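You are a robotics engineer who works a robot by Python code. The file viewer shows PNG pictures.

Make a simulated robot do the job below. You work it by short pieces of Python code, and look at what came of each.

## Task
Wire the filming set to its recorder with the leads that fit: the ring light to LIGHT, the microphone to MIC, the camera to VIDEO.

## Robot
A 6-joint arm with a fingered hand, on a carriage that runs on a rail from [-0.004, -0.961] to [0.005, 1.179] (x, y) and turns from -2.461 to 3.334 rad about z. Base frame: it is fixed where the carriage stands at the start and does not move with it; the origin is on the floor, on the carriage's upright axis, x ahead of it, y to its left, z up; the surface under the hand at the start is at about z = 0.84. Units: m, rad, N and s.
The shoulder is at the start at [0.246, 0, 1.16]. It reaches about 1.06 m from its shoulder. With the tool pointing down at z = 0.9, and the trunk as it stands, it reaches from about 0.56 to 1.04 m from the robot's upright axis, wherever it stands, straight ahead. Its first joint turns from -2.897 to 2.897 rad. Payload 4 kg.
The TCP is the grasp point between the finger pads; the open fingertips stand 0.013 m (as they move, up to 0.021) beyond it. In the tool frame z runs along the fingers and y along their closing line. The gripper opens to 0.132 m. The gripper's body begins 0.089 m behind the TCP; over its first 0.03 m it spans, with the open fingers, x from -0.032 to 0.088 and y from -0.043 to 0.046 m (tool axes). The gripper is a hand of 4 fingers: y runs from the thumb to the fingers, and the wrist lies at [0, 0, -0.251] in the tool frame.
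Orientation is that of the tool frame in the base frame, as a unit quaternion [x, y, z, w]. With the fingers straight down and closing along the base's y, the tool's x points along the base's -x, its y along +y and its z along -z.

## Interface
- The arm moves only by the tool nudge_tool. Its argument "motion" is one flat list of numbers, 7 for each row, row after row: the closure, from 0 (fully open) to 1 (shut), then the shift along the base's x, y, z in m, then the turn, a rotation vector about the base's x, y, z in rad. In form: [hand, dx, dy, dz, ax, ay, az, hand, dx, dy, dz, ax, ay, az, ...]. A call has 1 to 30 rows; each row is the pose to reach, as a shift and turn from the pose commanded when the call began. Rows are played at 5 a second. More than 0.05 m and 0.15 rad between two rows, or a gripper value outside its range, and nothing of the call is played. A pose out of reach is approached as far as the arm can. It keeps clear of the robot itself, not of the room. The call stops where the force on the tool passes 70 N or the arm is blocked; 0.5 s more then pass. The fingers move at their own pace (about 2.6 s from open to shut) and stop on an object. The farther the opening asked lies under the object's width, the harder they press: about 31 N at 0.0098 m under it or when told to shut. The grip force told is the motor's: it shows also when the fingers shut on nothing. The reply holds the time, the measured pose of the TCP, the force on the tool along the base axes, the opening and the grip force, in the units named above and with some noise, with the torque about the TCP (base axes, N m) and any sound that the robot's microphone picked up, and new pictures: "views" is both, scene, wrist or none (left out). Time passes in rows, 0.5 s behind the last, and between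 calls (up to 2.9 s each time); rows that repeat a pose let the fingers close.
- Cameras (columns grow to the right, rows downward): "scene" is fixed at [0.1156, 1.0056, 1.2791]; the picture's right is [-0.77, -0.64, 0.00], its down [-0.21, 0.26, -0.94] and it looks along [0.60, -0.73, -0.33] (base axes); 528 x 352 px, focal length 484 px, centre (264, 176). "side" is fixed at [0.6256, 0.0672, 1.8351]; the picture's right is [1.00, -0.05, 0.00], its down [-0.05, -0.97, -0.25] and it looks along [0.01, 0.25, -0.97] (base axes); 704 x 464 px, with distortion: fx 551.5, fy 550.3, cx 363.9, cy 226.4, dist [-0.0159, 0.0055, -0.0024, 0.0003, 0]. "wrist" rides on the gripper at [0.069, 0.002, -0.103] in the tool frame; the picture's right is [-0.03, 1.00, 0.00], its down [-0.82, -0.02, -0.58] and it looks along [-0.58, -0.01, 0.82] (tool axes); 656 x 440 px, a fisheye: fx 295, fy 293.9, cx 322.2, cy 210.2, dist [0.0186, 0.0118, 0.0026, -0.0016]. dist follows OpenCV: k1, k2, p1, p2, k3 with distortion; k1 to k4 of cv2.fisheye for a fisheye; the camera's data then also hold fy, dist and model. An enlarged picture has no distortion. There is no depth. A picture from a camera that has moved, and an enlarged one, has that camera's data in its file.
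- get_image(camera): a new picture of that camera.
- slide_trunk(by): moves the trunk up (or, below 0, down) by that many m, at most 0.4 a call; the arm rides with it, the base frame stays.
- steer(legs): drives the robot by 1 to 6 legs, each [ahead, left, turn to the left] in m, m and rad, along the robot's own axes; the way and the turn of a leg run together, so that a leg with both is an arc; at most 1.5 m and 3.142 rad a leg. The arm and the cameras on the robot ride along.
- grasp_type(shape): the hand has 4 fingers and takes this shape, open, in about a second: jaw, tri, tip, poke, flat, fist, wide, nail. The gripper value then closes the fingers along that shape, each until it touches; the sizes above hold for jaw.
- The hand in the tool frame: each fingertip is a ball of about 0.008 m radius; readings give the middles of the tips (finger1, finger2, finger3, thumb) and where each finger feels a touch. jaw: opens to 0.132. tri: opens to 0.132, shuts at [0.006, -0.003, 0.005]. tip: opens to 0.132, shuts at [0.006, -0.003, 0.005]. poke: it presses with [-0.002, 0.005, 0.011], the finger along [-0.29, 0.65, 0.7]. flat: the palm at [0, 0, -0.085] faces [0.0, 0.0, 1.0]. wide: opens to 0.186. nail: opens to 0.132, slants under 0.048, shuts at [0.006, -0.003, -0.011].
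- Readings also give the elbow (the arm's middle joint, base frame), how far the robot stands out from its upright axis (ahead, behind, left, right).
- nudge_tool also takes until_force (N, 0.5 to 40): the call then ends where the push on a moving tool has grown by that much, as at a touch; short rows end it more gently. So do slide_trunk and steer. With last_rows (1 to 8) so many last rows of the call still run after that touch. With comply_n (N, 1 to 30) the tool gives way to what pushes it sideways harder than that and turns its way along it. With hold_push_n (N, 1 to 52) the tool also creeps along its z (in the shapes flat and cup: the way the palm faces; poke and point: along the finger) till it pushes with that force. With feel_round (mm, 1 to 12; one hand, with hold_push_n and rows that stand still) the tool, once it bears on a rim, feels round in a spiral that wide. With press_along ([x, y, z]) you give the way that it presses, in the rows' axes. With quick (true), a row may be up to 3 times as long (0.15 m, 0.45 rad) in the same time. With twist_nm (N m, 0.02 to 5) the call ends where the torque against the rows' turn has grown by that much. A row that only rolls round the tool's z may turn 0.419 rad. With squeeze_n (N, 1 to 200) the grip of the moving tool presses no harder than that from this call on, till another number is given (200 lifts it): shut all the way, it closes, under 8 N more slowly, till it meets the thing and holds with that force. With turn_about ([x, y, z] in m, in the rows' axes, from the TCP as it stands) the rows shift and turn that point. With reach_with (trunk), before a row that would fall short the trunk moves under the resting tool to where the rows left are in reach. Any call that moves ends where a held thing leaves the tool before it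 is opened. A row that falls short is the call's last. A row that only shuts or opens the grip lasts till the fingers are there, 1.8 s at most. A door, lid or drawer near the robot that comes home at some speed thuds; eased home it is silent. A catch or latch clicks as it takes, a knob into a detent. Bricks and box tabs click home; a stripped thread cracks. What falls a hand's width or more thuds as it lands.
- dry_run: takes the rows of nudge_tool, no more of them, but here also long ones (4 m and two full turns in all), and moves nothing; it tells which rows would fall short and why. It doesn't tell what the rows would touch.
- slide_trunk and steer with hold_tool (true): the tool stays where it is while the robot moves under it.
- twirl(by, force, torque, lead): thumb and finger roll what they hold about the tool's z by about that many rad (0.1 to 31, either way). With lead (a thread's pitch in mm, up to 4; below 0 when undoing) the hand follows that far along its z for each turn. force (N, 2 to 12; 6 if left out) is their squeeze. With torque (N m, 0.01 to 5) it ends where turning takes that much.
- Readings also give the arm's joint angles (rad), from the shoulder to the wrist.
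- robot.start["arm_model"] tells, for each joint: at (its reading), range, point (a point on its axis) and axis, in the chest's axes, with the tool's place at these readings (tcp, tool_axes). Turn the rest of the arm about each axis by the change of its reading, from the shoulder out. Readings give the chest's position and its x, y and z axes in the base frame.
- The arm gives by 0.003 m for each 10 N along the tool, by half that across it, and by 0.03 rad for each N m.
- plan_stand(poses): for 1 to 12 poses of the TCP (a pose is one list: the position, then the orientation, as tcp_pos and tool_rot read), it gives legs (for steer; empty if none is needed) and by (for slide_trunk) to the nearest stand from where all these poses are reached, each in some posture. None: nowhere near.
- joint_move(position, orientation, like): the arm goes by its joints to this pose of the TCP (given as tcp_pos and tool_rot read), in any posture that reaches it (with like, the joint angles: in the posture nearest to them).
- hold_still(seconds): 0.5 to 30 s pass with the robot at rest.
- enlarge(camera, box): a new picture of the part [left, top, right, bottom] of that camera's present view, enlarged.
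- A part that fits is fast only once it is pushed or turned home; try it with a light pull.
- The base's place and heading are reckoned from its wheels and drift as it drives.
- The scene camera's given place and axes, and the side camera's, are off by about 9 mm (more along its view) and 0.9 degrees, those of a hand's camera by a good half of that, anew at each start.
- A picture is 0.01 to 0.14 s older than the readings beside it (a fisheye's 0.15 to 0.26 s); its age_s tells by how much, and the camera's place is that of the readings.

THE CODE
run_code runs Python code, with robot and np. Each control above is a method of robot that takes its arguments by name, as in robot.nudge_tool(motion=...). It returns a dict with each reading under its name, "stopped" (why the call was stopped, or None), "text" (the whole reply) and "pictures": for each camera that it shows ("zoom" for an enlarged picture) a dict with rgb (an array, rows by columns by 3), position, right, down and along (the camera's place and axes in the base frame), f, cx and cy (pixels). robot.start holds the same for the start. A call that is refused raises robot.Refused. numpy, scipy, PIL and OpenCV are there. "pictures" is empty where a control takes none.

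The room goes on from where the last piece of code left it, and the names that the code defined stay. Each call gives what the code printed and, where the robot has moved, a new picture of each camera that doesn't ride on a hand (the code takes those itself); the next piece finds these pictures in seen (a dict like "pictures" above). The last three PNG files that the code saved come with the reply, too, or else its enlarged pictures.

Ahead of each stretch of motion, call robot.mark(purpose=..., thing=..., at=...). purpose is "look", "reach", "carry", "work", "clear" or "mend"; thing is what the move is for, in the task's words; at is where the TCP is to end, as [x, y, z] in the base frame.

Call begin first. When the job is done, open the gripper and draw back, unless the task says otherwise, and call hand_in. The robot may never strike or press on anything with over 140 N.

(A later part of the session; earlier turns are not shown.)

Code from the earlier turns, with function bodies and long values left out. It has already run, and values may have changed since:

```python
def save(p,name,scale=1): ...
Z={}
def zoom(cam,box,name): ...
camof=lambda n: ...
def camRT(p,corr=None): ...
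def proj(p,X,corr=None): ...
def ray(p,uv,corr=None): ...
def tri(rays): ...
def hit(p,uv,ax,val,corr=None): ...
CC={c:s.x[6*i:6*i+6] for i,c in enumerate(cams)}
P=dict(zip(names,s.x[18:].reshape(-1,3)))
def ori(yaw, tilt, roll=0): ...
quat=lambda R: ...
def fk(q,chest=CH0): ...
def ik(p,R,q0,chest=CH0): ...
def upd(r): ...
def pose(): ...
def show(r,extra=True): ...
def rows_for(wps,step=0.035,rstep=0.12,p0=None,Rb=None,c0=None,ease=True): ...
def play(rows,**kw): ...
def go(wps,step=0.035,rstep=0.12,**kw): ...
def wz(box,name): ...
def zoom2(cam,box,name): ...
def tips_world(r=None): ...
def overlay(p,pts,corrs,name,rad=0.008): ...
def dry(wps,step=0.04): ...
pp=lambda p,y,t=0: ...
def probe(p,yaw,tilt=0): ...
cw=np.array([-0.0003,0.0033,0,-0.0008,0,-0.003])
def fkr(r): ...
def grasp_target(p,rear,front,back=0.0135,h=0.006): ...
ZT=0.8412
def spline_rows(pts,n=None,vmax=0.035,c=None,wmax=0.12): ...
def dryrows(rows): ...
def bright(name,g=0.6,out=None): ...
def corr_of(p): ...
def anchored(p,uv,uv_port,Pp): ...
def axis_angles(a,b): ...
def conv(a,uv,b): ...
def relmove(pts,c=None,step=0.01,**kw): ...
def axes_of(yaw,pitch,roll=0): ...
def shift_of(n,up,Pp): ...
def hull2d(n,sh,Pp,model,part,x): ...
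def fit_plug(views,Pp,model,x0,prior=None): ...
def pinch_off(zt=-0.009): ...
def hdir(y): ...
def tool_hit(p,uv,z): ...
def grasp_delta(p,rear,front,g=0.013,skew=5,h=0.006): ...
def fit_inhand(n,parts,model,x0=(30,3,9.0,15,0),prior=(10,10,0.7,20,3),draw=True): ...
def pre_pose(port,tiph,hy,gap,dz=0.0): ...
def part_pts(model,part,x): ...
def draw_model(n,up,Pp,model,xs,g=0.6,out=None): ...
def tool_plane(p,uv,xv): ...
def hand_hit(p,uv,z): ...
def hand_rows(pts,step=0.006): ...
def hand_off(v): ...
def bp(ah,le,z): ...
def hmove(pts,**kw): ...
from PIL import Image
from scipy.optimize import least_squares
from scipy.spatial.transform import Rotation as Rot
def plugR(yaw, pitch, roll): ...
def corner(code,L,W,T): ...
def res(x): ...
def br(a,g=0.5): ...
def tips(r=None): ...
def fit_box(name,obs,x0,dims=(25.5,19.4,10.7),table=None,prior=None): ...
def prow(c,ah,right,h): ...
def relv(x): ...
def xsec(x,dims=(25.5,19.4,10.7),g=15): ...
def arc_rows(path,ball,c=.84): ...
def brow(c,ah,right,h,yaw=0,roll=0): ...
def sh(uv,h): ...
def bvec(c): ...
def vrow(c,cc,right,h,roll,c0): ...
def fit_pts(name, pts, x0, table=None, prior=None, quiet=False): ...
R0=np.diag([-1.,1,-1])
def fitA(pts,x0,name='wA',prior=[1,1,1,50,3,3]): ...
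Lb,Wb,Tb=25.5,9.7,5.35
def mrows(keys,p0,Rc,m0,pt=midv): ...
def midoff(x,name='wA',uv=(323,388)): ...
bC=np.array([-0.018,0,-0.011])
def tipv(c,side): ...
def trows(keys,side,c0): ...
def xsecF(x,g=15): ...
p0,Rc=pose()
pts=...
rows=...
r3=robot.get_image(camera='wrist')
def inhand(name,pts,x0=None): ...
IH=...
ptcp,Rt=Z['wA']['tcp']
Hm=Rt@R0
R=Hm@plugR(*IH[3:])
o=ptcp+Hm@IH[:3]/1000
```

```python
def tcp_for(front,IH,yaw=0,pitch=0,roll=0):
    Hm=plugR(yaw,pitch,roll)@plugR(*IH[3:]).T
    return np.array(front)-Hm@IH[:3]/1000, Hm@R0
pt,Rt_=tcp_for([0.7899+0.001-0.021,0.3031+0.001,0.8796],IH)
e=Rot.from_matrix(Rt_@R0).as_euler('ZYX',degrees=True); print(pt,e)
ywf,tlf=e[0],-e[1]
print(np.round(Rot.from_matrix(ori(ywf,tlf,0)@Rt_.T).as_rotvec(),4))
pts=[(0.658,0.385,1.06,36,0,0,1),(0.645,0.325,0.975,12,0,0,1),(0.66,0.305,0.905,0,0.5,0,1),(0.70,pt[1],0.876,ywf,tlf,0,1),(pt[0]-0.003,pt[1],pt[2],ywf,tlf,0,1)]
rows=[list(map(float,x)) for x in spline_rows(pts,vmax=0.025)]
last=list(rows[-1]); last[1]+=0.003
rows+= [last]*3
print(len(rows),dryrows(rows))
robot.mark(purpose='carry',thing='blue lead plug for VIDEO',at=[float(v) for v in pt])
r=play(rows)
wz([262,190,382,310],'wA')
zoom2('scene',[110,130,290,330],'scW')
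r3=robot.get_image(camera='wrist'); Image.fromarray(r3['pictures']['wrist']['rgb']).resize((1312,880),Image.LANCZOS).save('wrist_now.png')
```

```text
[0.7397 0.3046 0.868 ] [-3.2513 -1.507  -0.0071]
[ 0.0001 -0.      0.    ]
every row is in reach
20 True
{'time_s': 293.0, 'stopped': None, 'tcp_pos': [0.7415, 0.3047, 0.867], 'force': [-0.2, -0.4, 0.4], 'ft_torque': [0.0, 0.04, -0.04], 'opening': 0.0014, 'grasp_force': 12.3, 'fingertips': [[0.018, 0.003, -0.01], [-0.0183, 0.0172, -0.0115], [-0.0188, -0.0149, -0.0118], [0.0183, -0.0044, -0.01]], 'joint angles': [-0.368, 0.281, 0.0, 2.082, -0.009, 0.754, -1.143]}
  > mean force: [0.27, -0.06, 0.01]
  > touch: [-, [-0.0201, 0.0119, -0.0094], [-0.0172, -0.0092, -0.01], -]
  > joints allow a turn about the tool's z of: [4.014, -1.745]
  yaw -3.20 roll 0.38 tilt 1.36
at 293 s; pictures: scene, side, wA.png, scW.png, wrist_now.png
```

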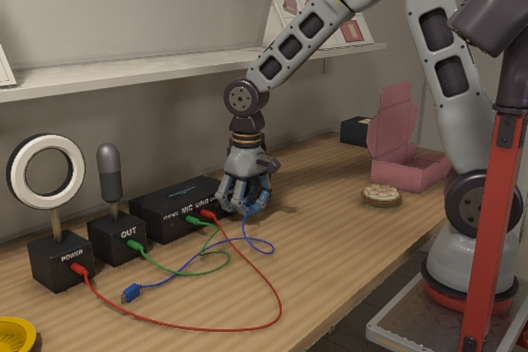

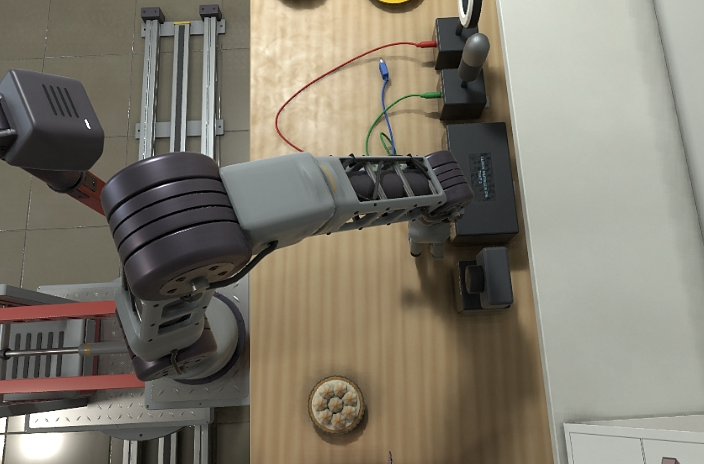

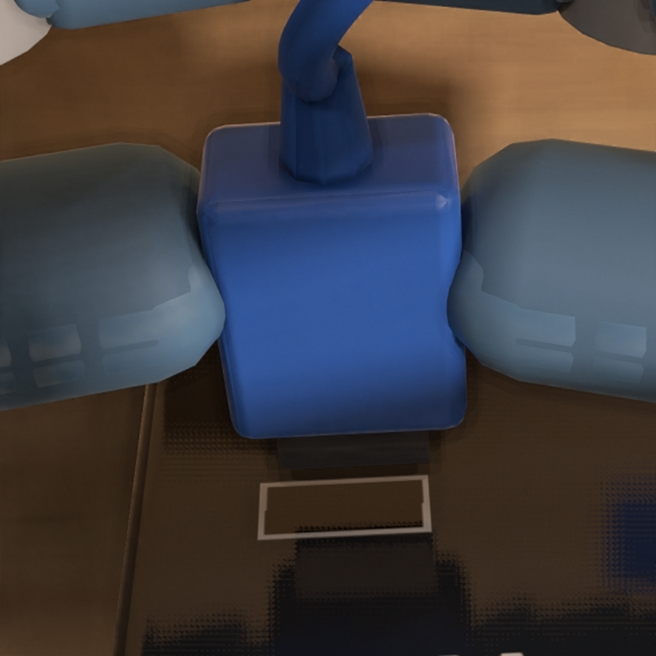

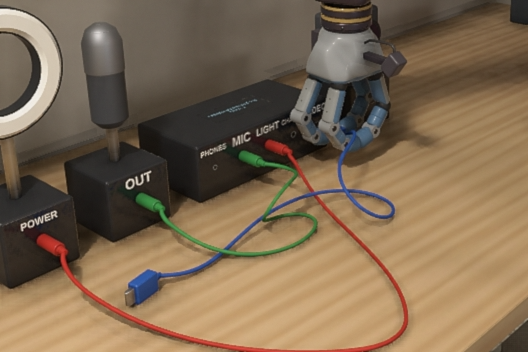

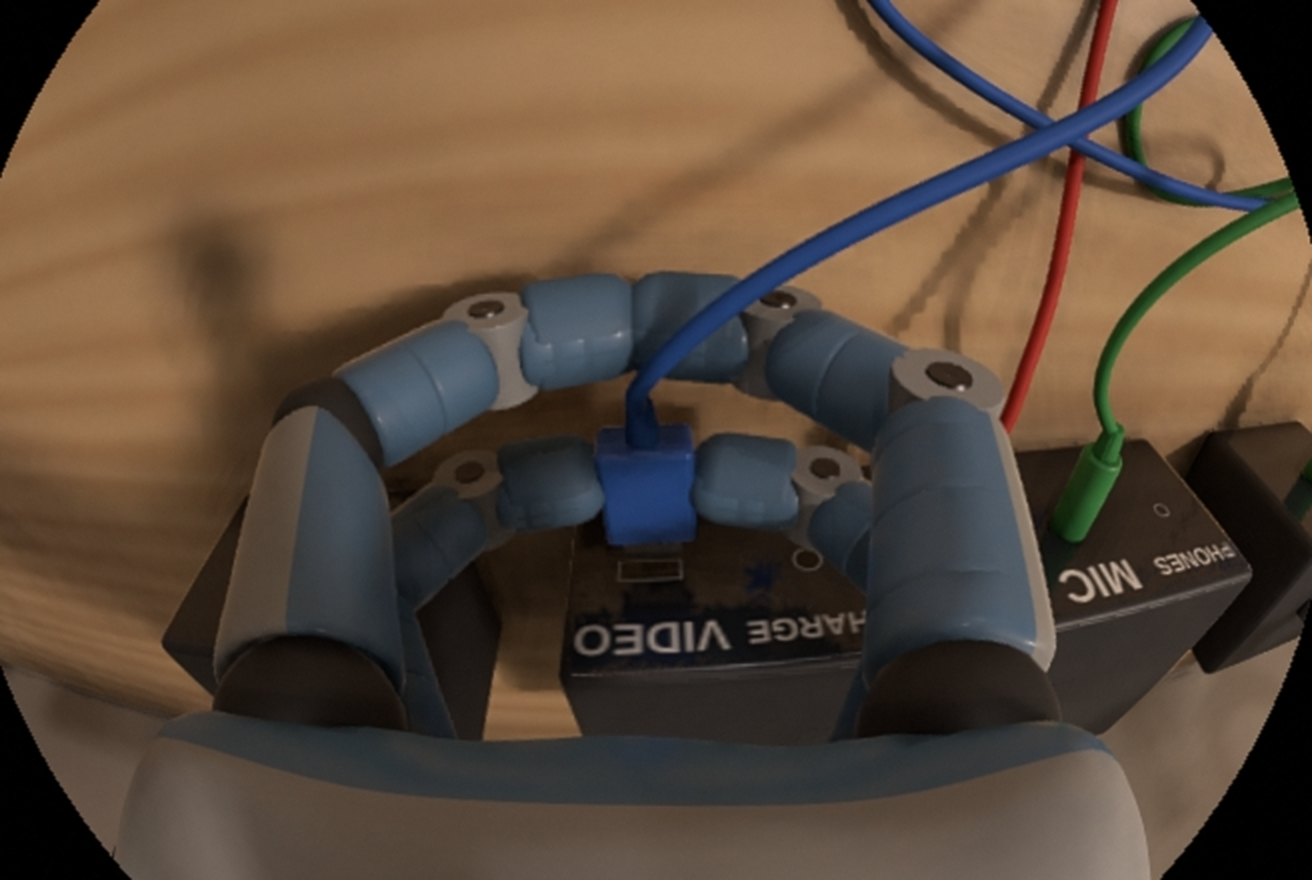

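```python
wz([295,255,355,315],'wP')
Image.fromarray(br(Z['wP']['rgb'],0.5)).resize((984,984),Image.LANCZOS).save('wP.png')
print(Z['wP']['rgb'].shape,Z['wP']['f'])
```

```text
(656, 656, 3) 2447.2
at 293 s; pictures: wP.png
```

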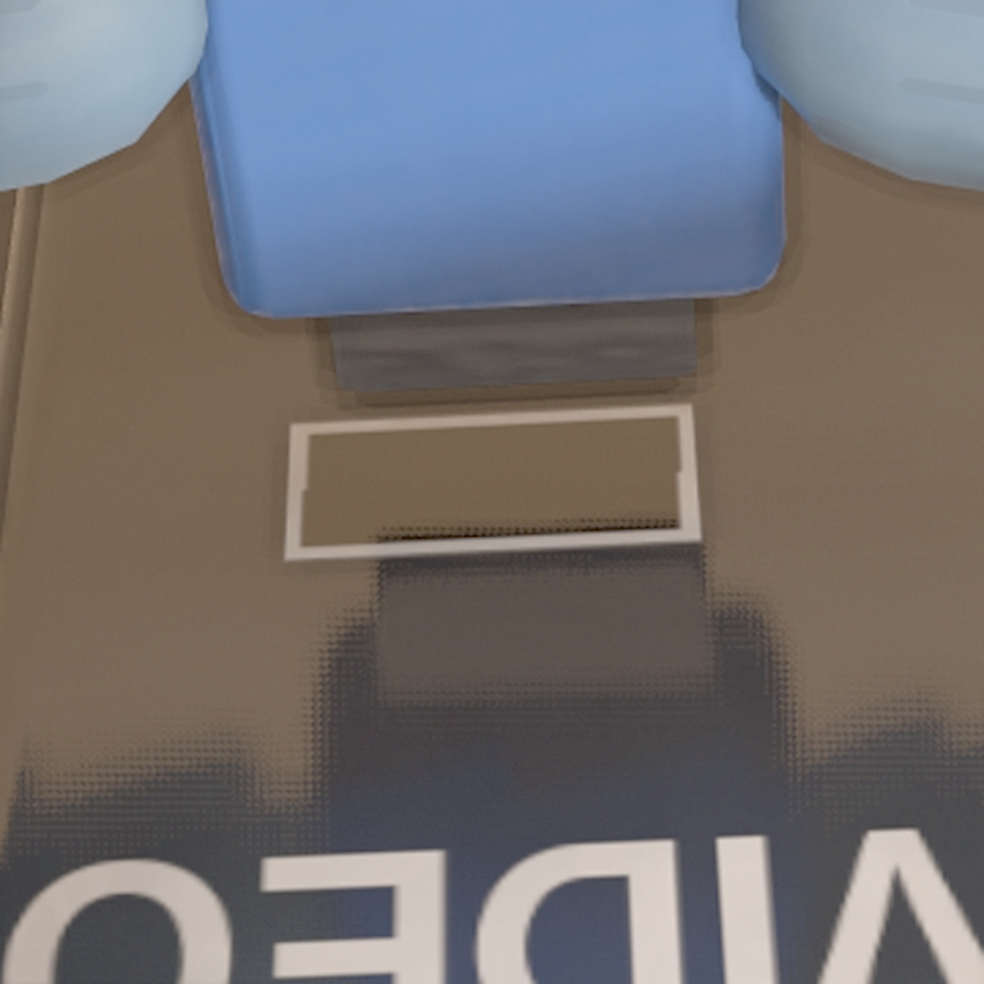

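```python
def fit_port(nameA,body,nameP,port,tongue,mirror,Pp,sc=1.5,IH0=None):
    ptcp,Rt=Z[nameP]['tcp']; Hm=Rt@R0
    ptcpA,RtA=Z[nameA]['tcp']; HmA=RtA@R0
    def res(x):
        out=[]
        R=HmA@plugR(*x[3:6]); o=ptcpA+HmA@x[:3]/1000
        for m,uv in body: out+=list((np.array(proj(Z[nameA],o+R@np.array(m)/1000,cw))-uv)/2)
        R=Hm@plugR(*x[3:6]); o=ptcp+Hm@x[:3]/1000
        c=np.array(Pp)+x[6:9]/1000; pw_,ph_,tw,tl=x[9:13]; Rp=plugR(x[13],0,x[14])
        for (sy,sz),uv in port: out+=list((np.array(proj(Z[nameP],c+Rp@np.array([0,sy*pw_/2,sz*ph_/2])/1000,cw))*sc-uv)/2)
        for sy,uv in tongue: out+=list((np.array(proj(Z[nameP],o+R@np.array([tl,sy*tw/2,1.0])/1000,cw))*sc-uv)/2)
        for sy,uv in mirror:
            X=o+R@np.array([tl,sy*tw/2,-1.0])/1000; n=Rp[:,0]; X=X-2*n*((X-c)@n)
            out+=list((np.array(proj(Z[nameP],X,cw))*sc-uv)/4)
        out+=[(x[2]-11.2)/0.5,x[4]/3,(pw_-16.2)/0.4,(ph_-7.4)/0.4,(tl-9)/0.5,x[13]/0.7,x[14]/0.7]+list(x[6:9]/3)
        return np.array(out)
    s=least_squares(res,np.r_[IH if IH0 is None else IH0,0,0,0,16.2,7.4,13.6,9,0,0]); x=s.x
    R=Hm@plugR(*x[3:6]); o=ptcp+Hm@x[:3]/1000; c=np.array(Pp)+x[6:9]/1000; Rp=plugR(x[13],0,x[14])
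    tip=(o+R[:,0]*x[12]/1000-c)*1000; e=Rot.from_matrix(Rp.T@R).as_euler('ZYX',degrees=True)
    print('in hand',np.round(x[:6],1),'port shift',np.round(x[6:9],1),'sizes',np.round(x[9:13],1),'port yaw/roll',np.round(x[13:],1))
    print('tip - port mm',np.round(tip,2),'plug yaw %.1f pitch %.1f roll %.1f'%(e[0],-e[1],e[2])); print('res',np.round(s.fun,1))
    return x,tip,e
body=[((-Lb,-Wb,-Tb),(208,128)),((-Lb,Wb,-Tb),(449,113)),((-Lb,-Wb,Tb),(197,211)),((-Lb,Wb,Tb),(459,195)),((0,-Wb,Tb),(234,439)),((0,Wb,Tb),(465,427))]
x,tip,e=fit_port('wA',body,'wP',[((-1,-1),(291,424)),((1,-1),(692,404)),((1,1),(702,541)),((-1,1),(284,561))],[(-1,(340,390)),(1,(695,374))],[(-1,(378,535)),(1,(705,519))],P['VIDEO'])
```

```text
in hand [29.   1.9 10.   2.9 -1.4 -0.2] port shift [-5.   0.4 -0.8] sizes [15.8  6.6 13.3  9. ] port yaw/roll [0.3 0.3]
tip - port mm [-5.59  1.4  -1.07] plug yaw -0.6 pitch -0.0 roll -0.2
res [-0.5 -1.8  0.1 -1.2  0.4  0.1 -0.4  1.1  0.3  0.9 -0.2  1.4 -0.1 -0.1  0.5 -0.5 -0.3  0.  -0.   0.4  0.9  0.1  0.1 -0.2 -1.6  0.7 -0.1 -0.3 -2.4
 -0.5 -1.  -2.  -0.   0.4  0.4 -1.7  0.1 -0.3]
at 293 s; pictures: none, as the robot has not moved
```

```python
p0,_=pose(); robot.mark(purpose='work',thing='blue lead plug into VIDEO',at=[float(p0[0]+0.016),float(p0[1]-0.0014),float(p0[2]+0.001)])
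r=play([[1,0.0015,-0.001,0.0008,0,0,0.005],[1,0.003,-0.0014,0.0011,0,0,0.008]]+[[1,0.003,-0.0014,0.0011,0,0,0.008]]*2)
wz([262,190,382,310],'wA')
wz([295,255,355,315],'wP')
Image.fromarray(br(Z['wP']['rgb'],0.5)).resize((984,984),Image.LANCZOS).save('wP.png')
```

```text
{'time_s': 294.0, 'stopped': None, 'tcp_pos': [0.7447, 0.3033, 0.8672], 'force': [0.3, -0.3, -1.1], 'ft_torque': [0.0, -0.05, -0.01], 'opening': 0.0014, 'grasp_force': 11.5, 'fingertips': [[0.018, 0.003, -0.01], [-0.0183, 0.0172, -0.0115], [-0.0188, -0.0149, -0.0118], [0.0183, -0.0044, -0.01]], 'joint angles': [-0.361, 0.284, 0.0, 2.075, -0.007, 0.759, -1.159]}
  > mean force: [0.02, -0.05, -0.35]
  > touch: [-, [-0.0202, 0.0124, -0.0112], [-0.0172, -0.0101, -0.0101], -]
  > joints allow a turn about the tool's z of: [4.014, -1.745]
  yaw -2.75 roll 0.38 tilt 1.37
at 294 s; pictures: scene, side, wA.png, wP.png
```

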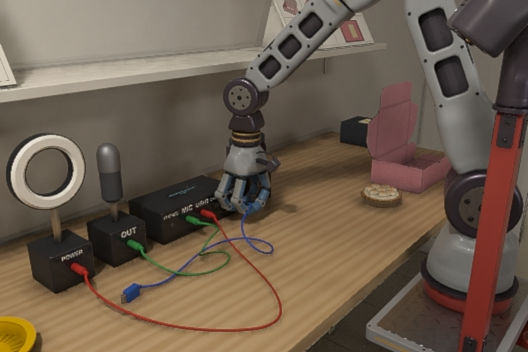

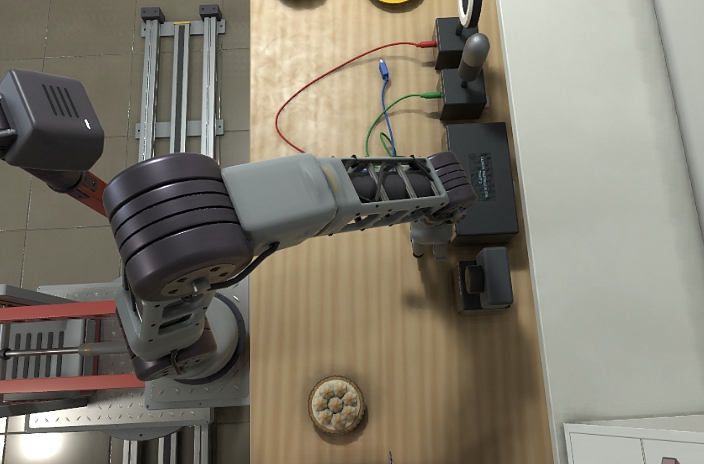

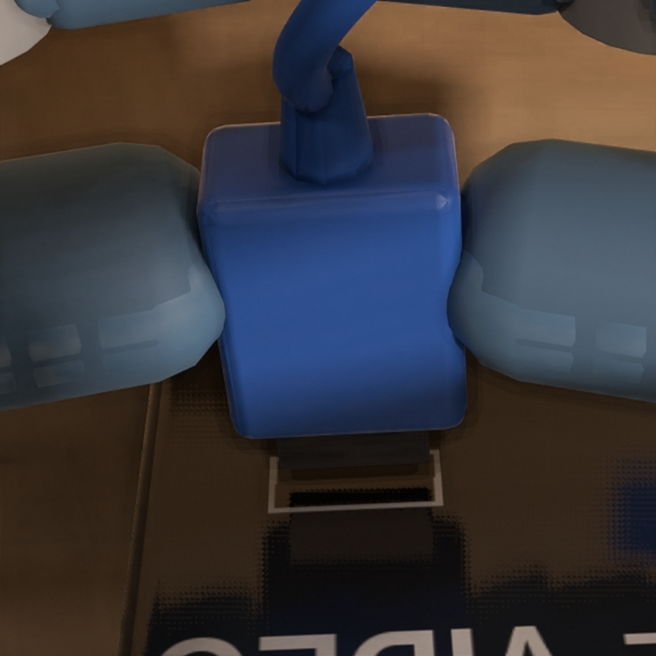

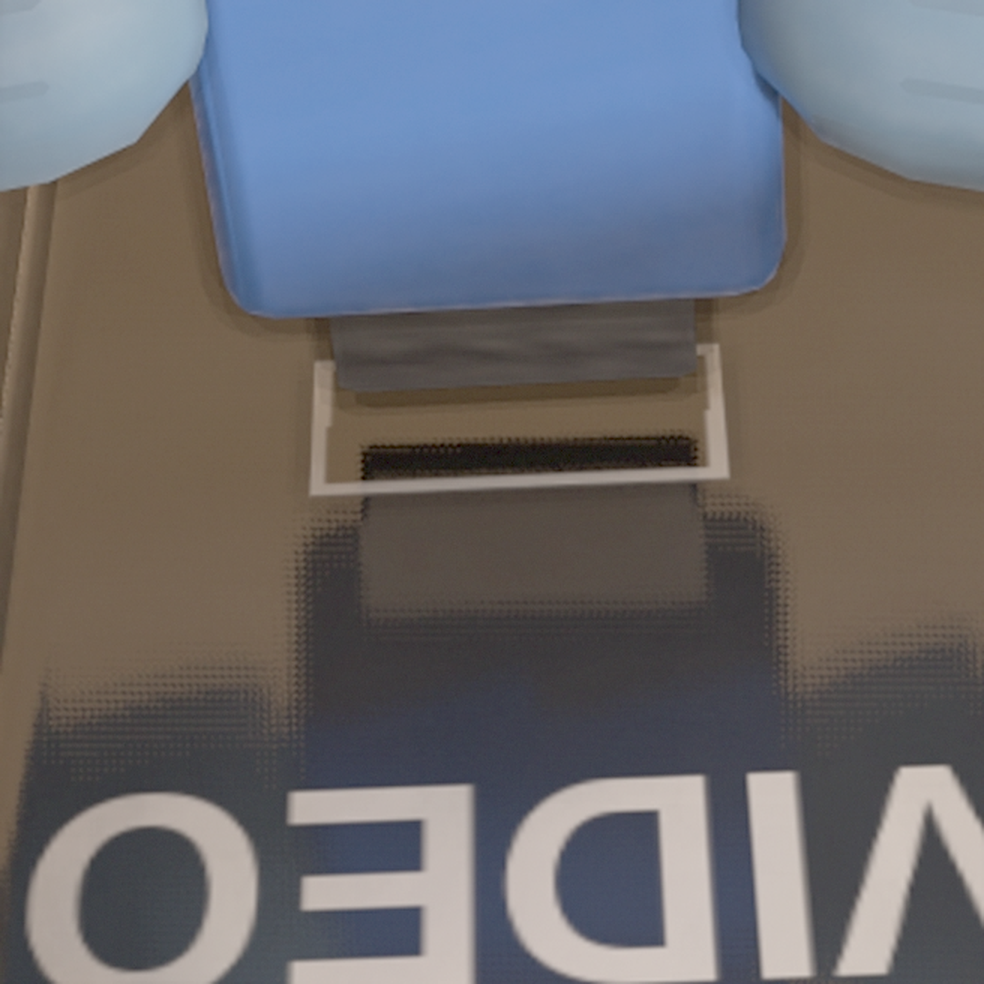

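```python
r=play([[1,0.0015*i,-0.0001,0.0004,0,0,0] for i in range(1,9)],until_force=3.5)
wz([262,190,382,310],'wA')
Image.fromarray(br(Z['wA']['rgb'],0.6)).save('wA.png')
```

```text
{'time_s': 295.7, 'stopped': "stopped in row 6: the force on the tool changed by as much as was asked; the commanded pose now lies on the row's line, as far along as the tool got", 'tcp_pos': [0.75, 0.3033, 0.8674], 'force': [0.1, 0.4, 0.6], 'ft_torque': [-0.05, 0.01, -0.02], 'opening': 0.0014, 'grasp_force': 12.2, 'fingertips': [[0.018, 0.003, -0.01], [-0.0183, 0.0172, -0.0115], [-0.0188, -0.0149, -0.0118], [0.0183, -0.0044, -0.01]], 'joint angles': [-0.358, 0.293, 0.0, 2.059, -0.007, 0.764, -1.164]}
  > touch: [-, [-0.0196, 0.0124, -0.01], [-0.0164, -0.0097, -0.0099], -]
  > joints allow a turn about the tool's z of: [4.189, -1.745]
  > stopped in row 6: the force on the tool changed by as much as was asked; the commanded pose now lies on the row's line, as far along as the tool got
  yaw -2.52 roll 0.38 tilt 1.48
at 296 s; pictures: scene, side, wA.png
```

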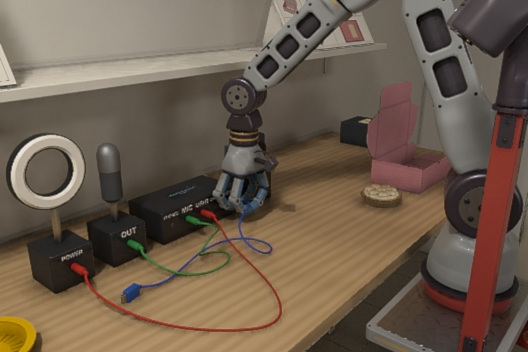

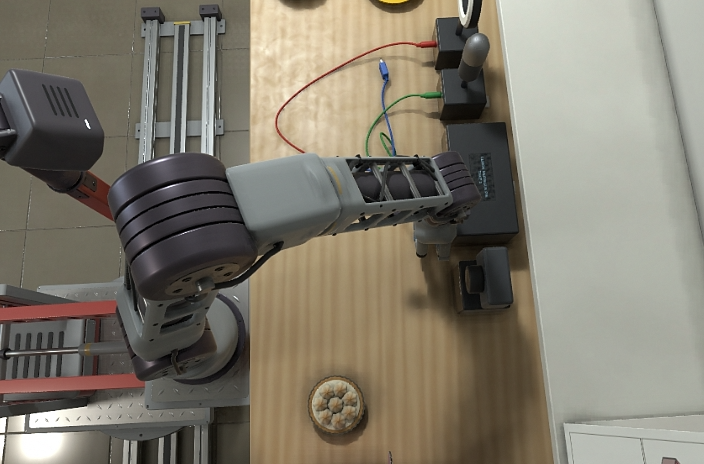

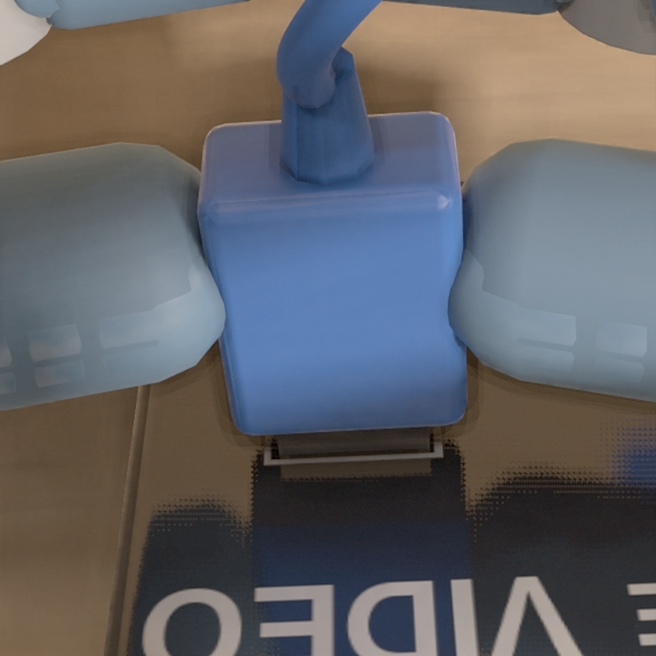

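```python
r=play([[1,0,0,0,0,0,0]]+[[1,0.0015*i,0,0,0,0,0] for i in range(1,8)],squeeze_n=20,until_force=13)
print([l for l in r['text'].split('\n') if 'heard' in l])
wz([262,190,382,310],'wA')
Image.fromarray(br(Z['wA']['rgb'],0.6)).save('wA.png')
```

```text
{'time_s': 297.6, 'stopped': None, 'tcp_pos': [0.7571, 0.3025, 0.8686], 'force': [-8.6, 2.2, 1.0], 'ft_torque': [-0.01, -0.13, 0.04], 'opening': 0.0006, 'grasp_force': 19.5, 'fingertips': [[0.018, 0.003, -0.01], [-0.0183, 0.0172, -0.0115], [-0.0179, -0.0139, -0.0115], [0.0183, -0.0044, -0.01]], 'joint angles': [-0.353, 0.305, 0.0, 2.039, -0.009, 0.773, -1.171]}
  > touch: [-, [-0.0188, 0.0118, -0.0099], [-0.0169, -0.0087, -0.0079], -]
  > joints allow a turn about the tool's z of: [4.189, -1.745]
  > heard: snap
  yaw -2.52 roll 0.14 tilt 1.37
['heard: snap']
at 298 s; pictures: scene, side, wA.png
```

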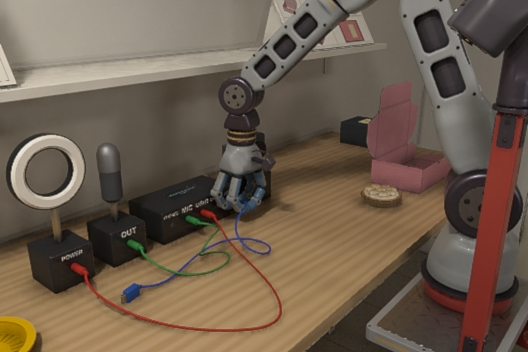

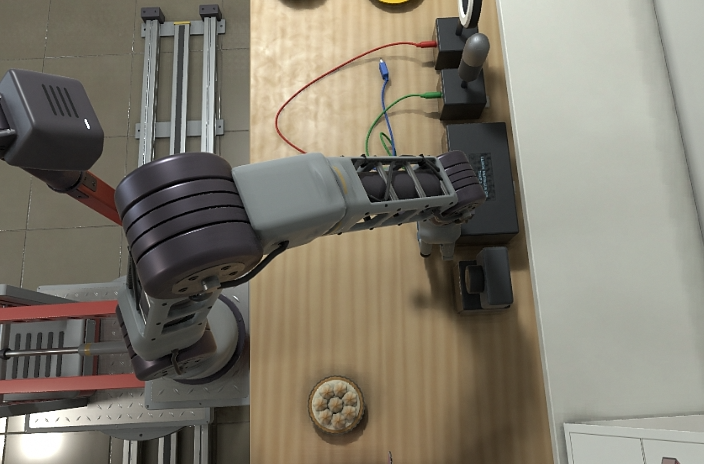

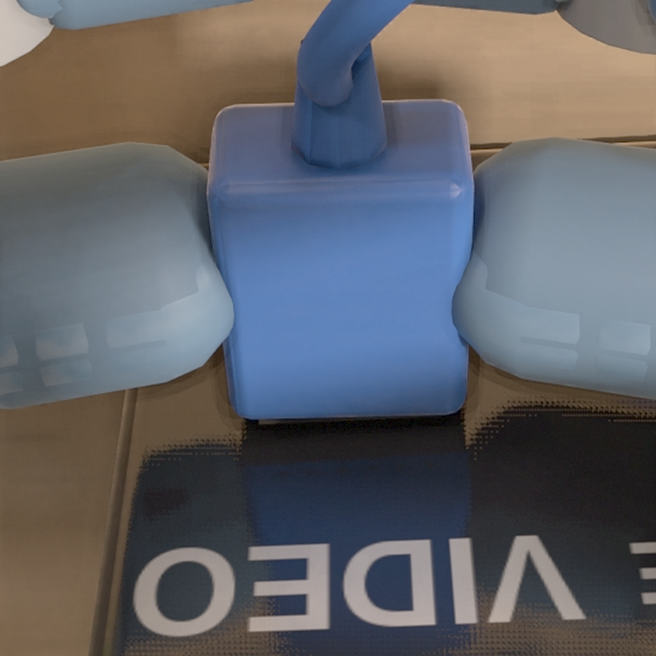

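```python
r=play([[1,0.001*i,0,0,0,0,0] for i in range(1,4)]+[[1,0.003,0,0,0,0,0]]*2,until_force=6)
wz([262,190,382,310],'wA')
Image.fromarray(br(Z['wA']['rgb'],0.6)).save('wA.png')
```

```text
{'time_s': 299.1, 'stopped': "stopped in row 5: the force on the tool changed by as much as was asked; the commanded pose now lies on the row's line, as far along as the tool got", 'tcp_pos': [0.7588, 0.3037, 0.8674], 'force': [-2.9, 1.4, 1.7], 'ft_torque': [-0.03, -0.1, 0.11], 'opening': 0.0009, 'grasp_force': 20.0, 'fingertips': [[0.018, 0.003, -0.01], [-0.0183, 0.0172, -0.0115], [-0.0179, -0.0139, -0.0115], [0.0183, -0.0044, -0.01]], 'joint angles': [-0.353, 0.309, 0.0, 2.037, -0.01, 0.773, -1.173]}
  > mean force: [-14.98, 2.08, 1.01]
  > touch: [-, [-0.0199, 0.0119, -0.0085], [-0.0167, -0.0095, -0.0072], -]
  > joints allow a turn about the tool's z of: [4.189, -1.745]
  > stopped in row 5: the force on the tool changed by as much as was asked; the commanded pose now lies on the row's line, as far along as the tool got
  yaw -2.29 roll 0.14 tilt 1.49
at 299 s; pictures: scene, side, wA.png
```

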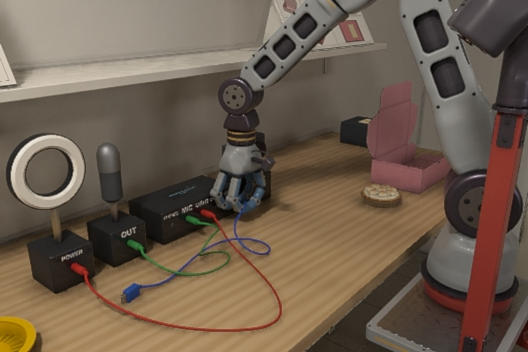

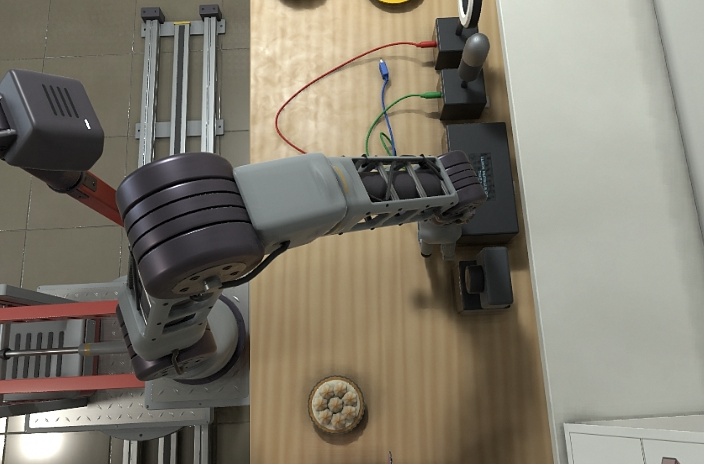

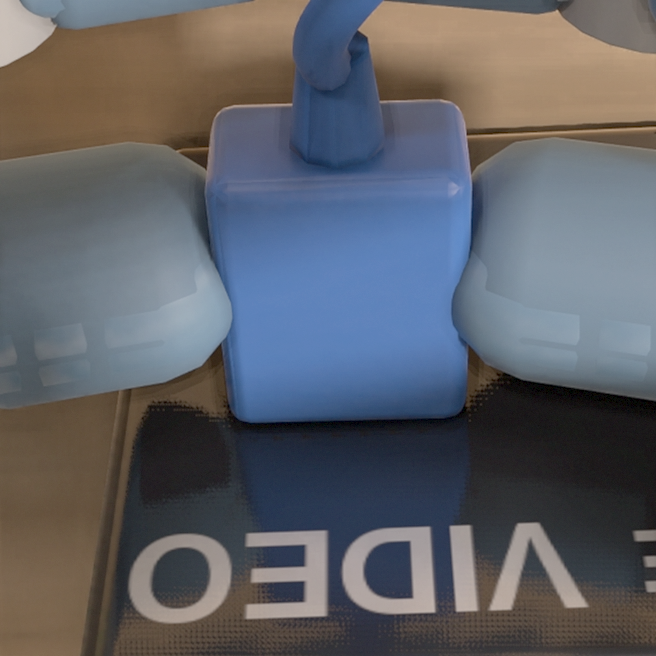

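```python
r=play([[1,-0.0012,0,0,0,0,0],[1,-0.0024,0,0,0,0,0],[1,-0.0033,0,0,0,0,0]]+[[1,-0.0033,0,0,0,0,0]]*2)
wz([262,190,382,310],'wA')
Image.fromarray(br(Z['wA']['rgb'],0.6)).save('wA.png')
r3=robot.get_image(camera='wrist'); Image.fromarray(r3['pictures']['wrist']['rgb']).resize((1312,880),Image.LANCZOS).save('wrist_now.png')
```

```text
{'time_s': 300.2, 'stopped': None, 'tcp_pos': [0.7576, 0.3021, 0.8675], 'force': [4.1, -2.2, 0.7], 'ft_torque': [0.01, 0.03, 0.0], 'opening': 0.0008, 'grasp_force': 19.4, 'fingertips': [[0.018, 0.003, -0.01], [-0.0183, 0.0172, -0.0115], [-0.0182, -0.0153, -0.0104], [0.0183, -0.0044, -0.01]], 'joint angles': [-0.354, 0.307, 0.0, 2.039, -0.009, 0.773, -1.169]}
  > mean force: [5.24, -1.66, 0.16]
  > touch: [-, [-0.0186, 0.0119, -0.0093], [-0.0185, -0.0091, -0.0084], -]
  > joints allow a turn about the tool's z of: [4.189, -1.745]
  yaw -2.52 roll 0.14 tilt 1.37
at 300 s; pictures: scene, side, wA.png, wrist_now.png
```

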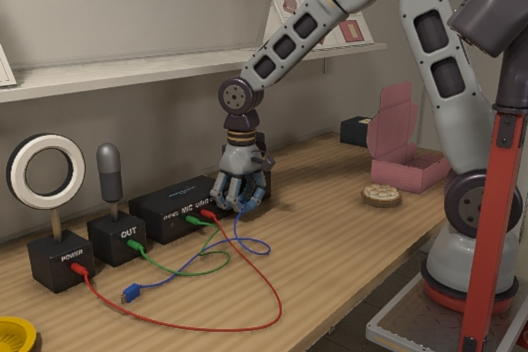

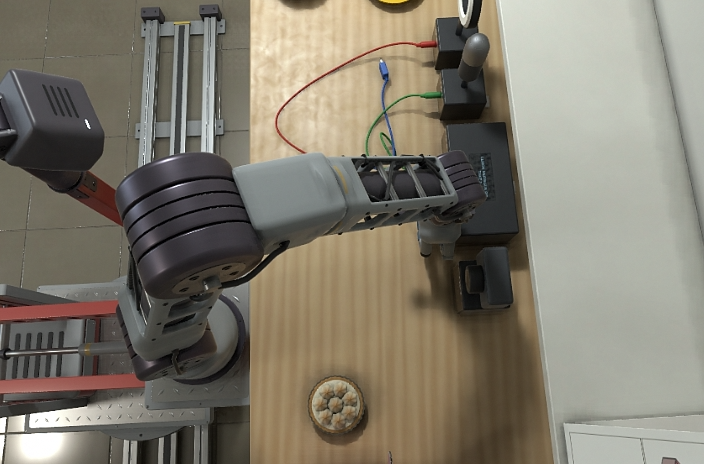

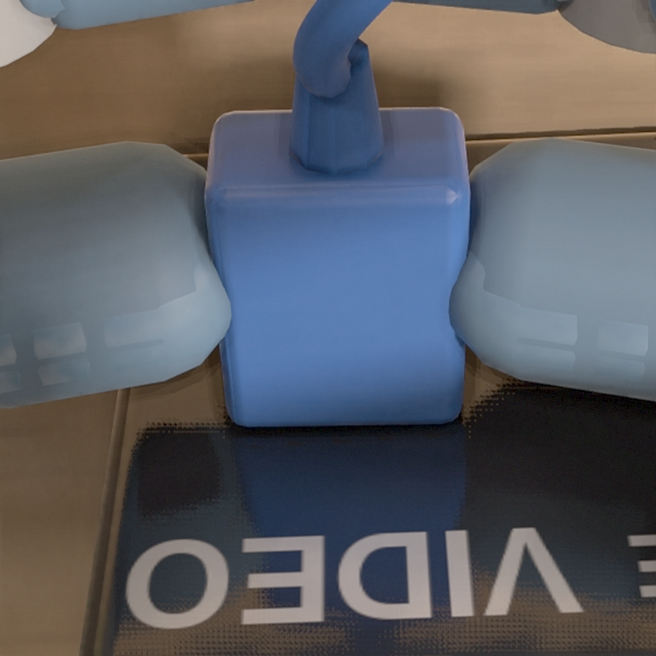

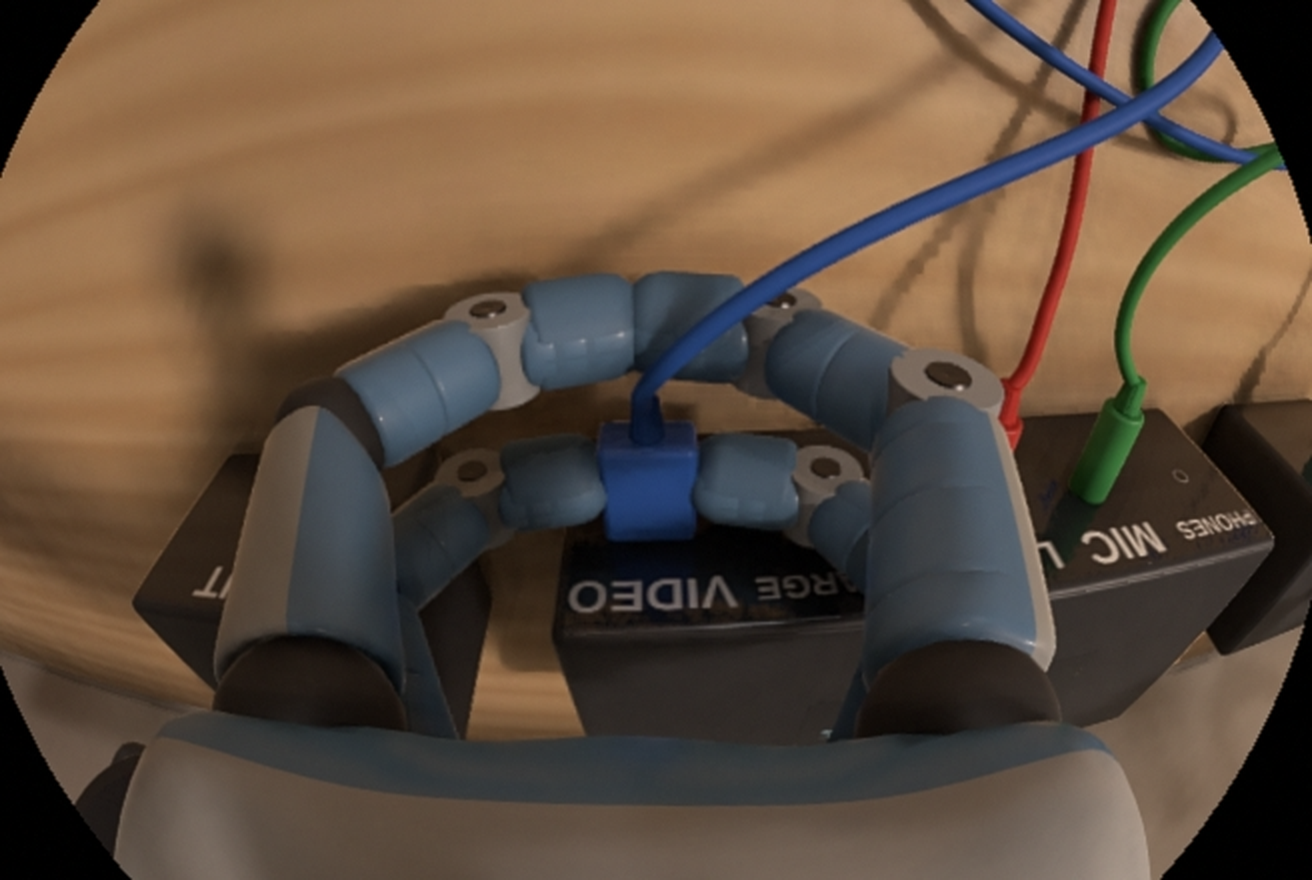

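```python
zoom2('scene',[108,275,156,307],'scB')
zoom2('side',[360,50,420,110],'sdB')
zoom2('scene',[110,190,290,320],'scW')
```

```text
at 300 s; pictures: scB.png, sdB.png, scW.png
```

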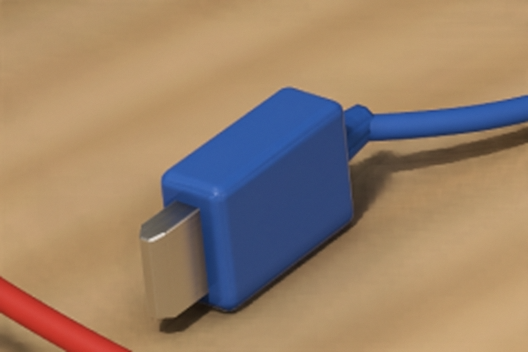

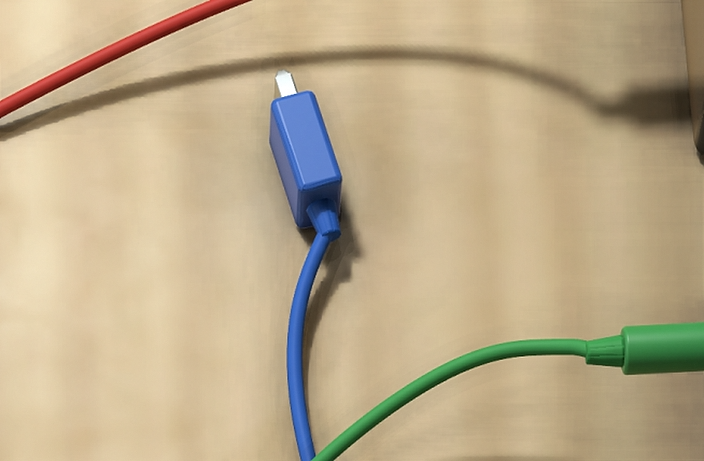

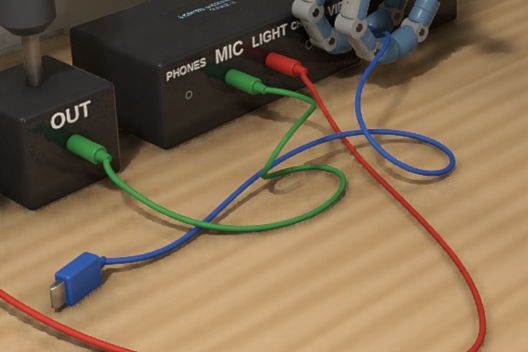

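```python
pB={k:np.array(hit(Z['sdB'],uv,2,ZT+0.02,CC['side'])) for k,uv in {'FTL':(272,99),'FTR':(315,90),'RTL':(301,190),'RTR':(343,179)}.items()}
pS={k:np.array(hit(Z['scB'],uv,2,ZT+0.02,CC['scene'])) for k,uv in {'FTL':(217,194),'FTR':(161,178),'RTL':(343,104),'RTR':(288,85)}.items()}
for k in pB: print(k,np.round(pB[k],4),np.round(pS[k],4))
fB=(pB['FTL']+pB['FTR']+pS['FTL']+pS['FTR'])/4; rB=(pB['RTL']+pB['RTR']+pS['RTL']+pS['RTR'])/4
hB=np.degrees(np.arctan2(*(fB-rB)[1::-1])); print(fB,rB,hB)
for uv in [(245,0),(120,55),(0,108)]: print('red',np.round(hit(Z['sdB'],uv,2,ZT+0.025,CC['side']),3))
for uv in [(600,350),(500,350),(400,397),(320,458)]: print('green',np.round(hit(Z['sdB'],uv,2,ZT+0.03,CC['side']),3))
F=plugR(hB,0,0); a_=F[:,0]; rt=-F[:,1]
Rh=ori(hB,-15,-11); midB=fB-a_*0.0145-rt*0.0025+np.array([0.001,0.0015,0]); midB[2]=ZT+0.0345
tB=midB-Rh@bC; print(tB)
p0,Rc=pose(); print(p0)
```

```text
FTL [0.6832 0.6474 0.8612] [0.6843 0.6467 0.8612]
FTR [0.6943 0.6494 0.8612] [0.6939 0.6493 0.8612]
RTL [0.689  0.6213 0.8612] [0.6899 0.6209 0.8612]
RTR [0.6998 0.6238 0.8612] [0.7004 0.6228 0.8612]
[0.6889 0.6482 0.8612] [0.6948 0.6222 0.8612] 102.62441653747298
red [0.678 0.673 0.866]
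red [0.645 0.659 0.866]
red [0.614 0.646 0.866]
green [0.759 0.567 0.871]
green [0.735 0.569 0.871]
green [0.709 0.557 0.871]
green [0.688 0.542 0.871]
[0.6962 0.6155 0.8698]
[0.7576 0.3021 0.8675]
at 300 s; pictures: none, as the robot has not moved
```

```python
robot.mark(purpose='clear',thing='blue lead plug in VIDEO',at=[0.755,0.302,0.925])
r=play([[.72,0.0015,0,0,0,0,0]]*2+[[.72,0.001,0,0.001,0,0,0],[.72,0.0,0,0.004,0,0,0]])
wz([250,150,400,300],'wA')
```

```text
{'time_s': 301.3, 'stopped': None, 'tcp_pos': [0.7542, 0.3028, 0.8711], 'force': [-0.4, -2.2, 0.3], 'ft_torque': [-0.04, -0.02, 0.03], 'opening': 0.035, 'grasp_force': 0.1, 'fingertips': [[0.0178, 0.0276, -0.0101], [-0.0178, 0.0268, -0.0107], [-0.0174, -0.0267, -0.0113], [0.0174, -0.0267, -0.0097]], 'joint angles': [-0.354, 0.298, 0.0, 2.039, -0.009, 0.782, -1.169]}
  > joints allow a turn about the tool's z of: [4.189, -1.745]
  yaw -2.52 roll 0.14 tilt 1.26
at 301 s; pictures: scene, side, wA.png
```

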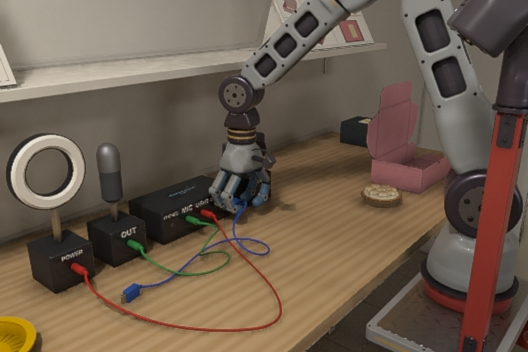

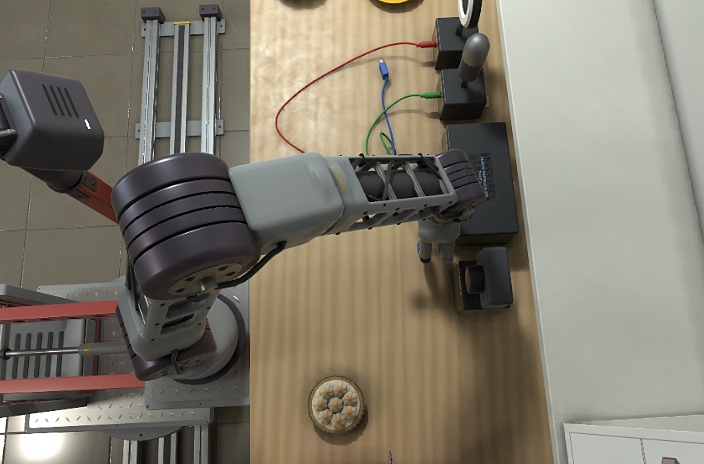

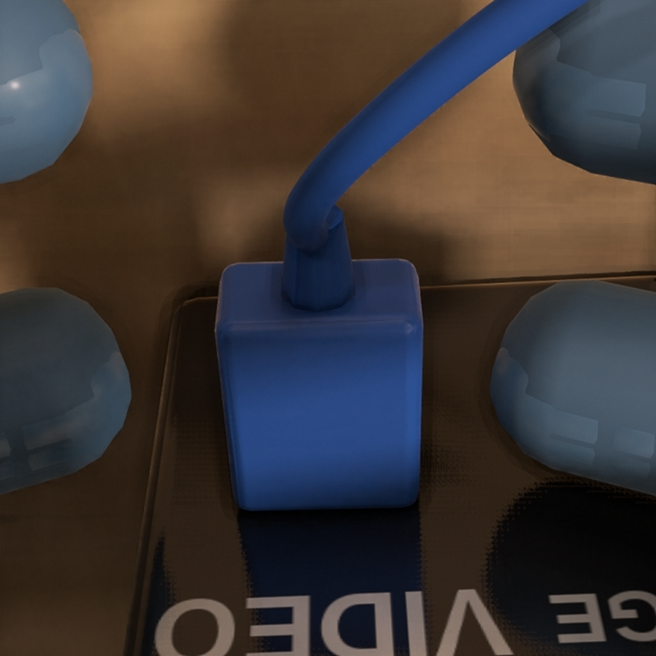

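```python
pts=[(0.754,0.305,0.895,-2.5,1,0,.72),(0.748,0.312,0.93,0,0,0,.72),(0.715,0.40,0.955,35,-4,-3,.76),(0.695,0.52,0.94,80,-11,-8,.88),(0.694,0.595,0.90,99,-14.5,-10.5,.96),(tB[0],tB[1],tB[2]+0.004,hB,-15,-11,.96)]
rows=[list(map(float,x)) for x in spline_rows(pts,vmax=0.03)]
# closure in two clear steps
for x in rows: x[0]=.72 if x[0]<.78 else (.85 if x[0]<.9 else .96)
last=list(rows[-1]); last[3]-=0.004; rows+=[last]*3
print(len(rows),dryrows(rows))
robot.mark(purpose='reach',thing='blue lead plug for the camera',at=[float(v) for v in tB])
r=play(rows,squeeze_n=8)
wz([262,170,382,290],'wA')
zoom2('scene',[100,255,170,312],'scA')
```

```text
every row is in reach
24 True
{'time_s': 306.2, 'stopped': None, 'tcp_pos': [0.6991, 0.6148, 0.8714], 'force': [0.0, -0.3, -0.2], 'ft_torque': [-0.01, 0.03, 0.01], 'opening': 0.0051, 'grasp_force': 0.0, 'fingertips': [[0.0183, 0.0108, -0.0111], [-0.0182, 0.0104, -0.0106], [-0.0181, -0.0114, -0.0109], [0.019, -0.0111, -0.0108]], 'joint angles': [-1.021, 0.623, 0.0, 1.527, -0.358, 1.08, -2.135]}
  > mean force: [0.33, 0.07, -0.09]
  > joints allow a turn about the tool's z of: [5.061, -0.873]
  yaw 102.51 roll -10.71 tilt -14.97
at 306 s; pictures: scene, side, wA.png, scA.png
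```

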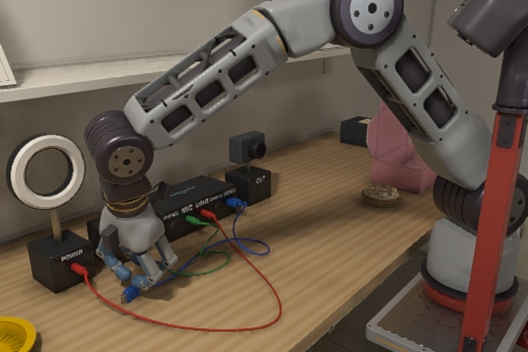

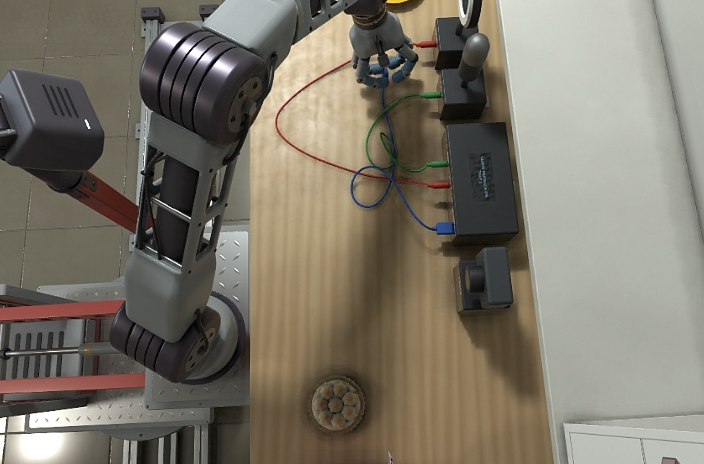

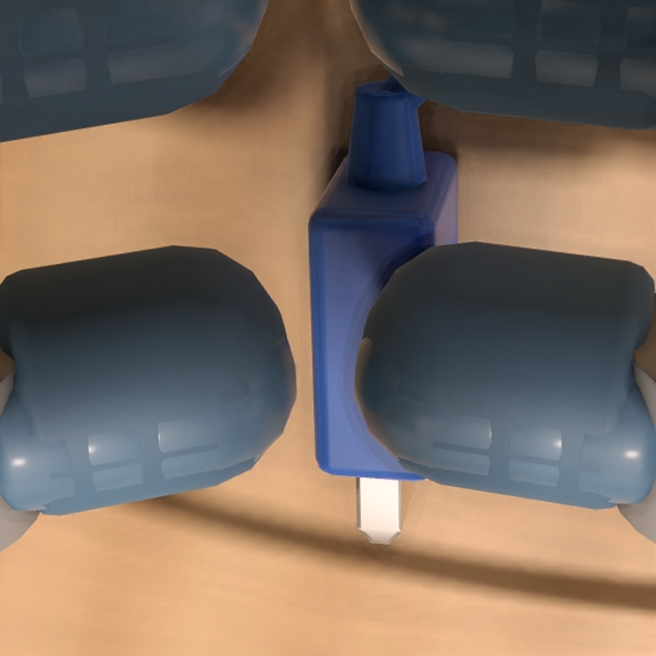

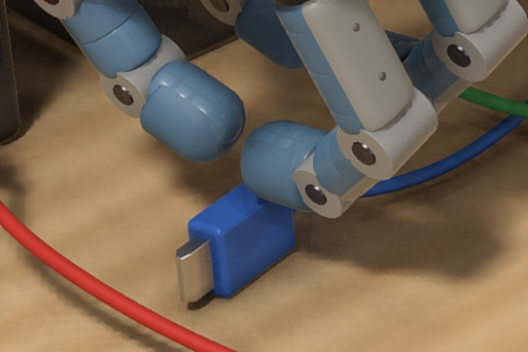

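```python
xB=fit_box('wA',{'RTR':(308,214),'RTL':(436,224),'FTR':(317,475),'FTL':(429,482),'RBL':(458,154)},[0.689,0.648,0.8515,102.6,0,0],table=ZT,prior=[1,1,1,50,1,1])
xsec(xB); off=midoff(xB,uv=(326,385))
F=plugR(xB[3],0,0); a_=F[:,0]; rt=-F[:,1]; yw=float(xB[3])
ri=off[1]-3.3; ah=-14.0-off[0]; print(ri,ah)
```

```text
fit [  0.6882   0.6506   0.8523 102.2983   0.7767   0.0324] res [ 2.1  1.4 -2.2 -0.4  0.1 -2.1  0.3 -0.9 -0.2  1.7  2.1 -0.   0.   0.  -0.   0.8  0. ]
BR right 5.3 h 1.2
BL right -5.4 h 1.2
TL right -5.3 h 20.6
TR right 5.4 h 20.6
left ball right -6.8 h 33.7 back 17.0
right ball right 14.5 h 38.1 back 17.0
front mid by picture (ahead,left,up) [-16.7  -1.3  24.3]
-4.614342590266488 2.6904266061752473
at 306 s; pictures: none, as the robot has not moved
```

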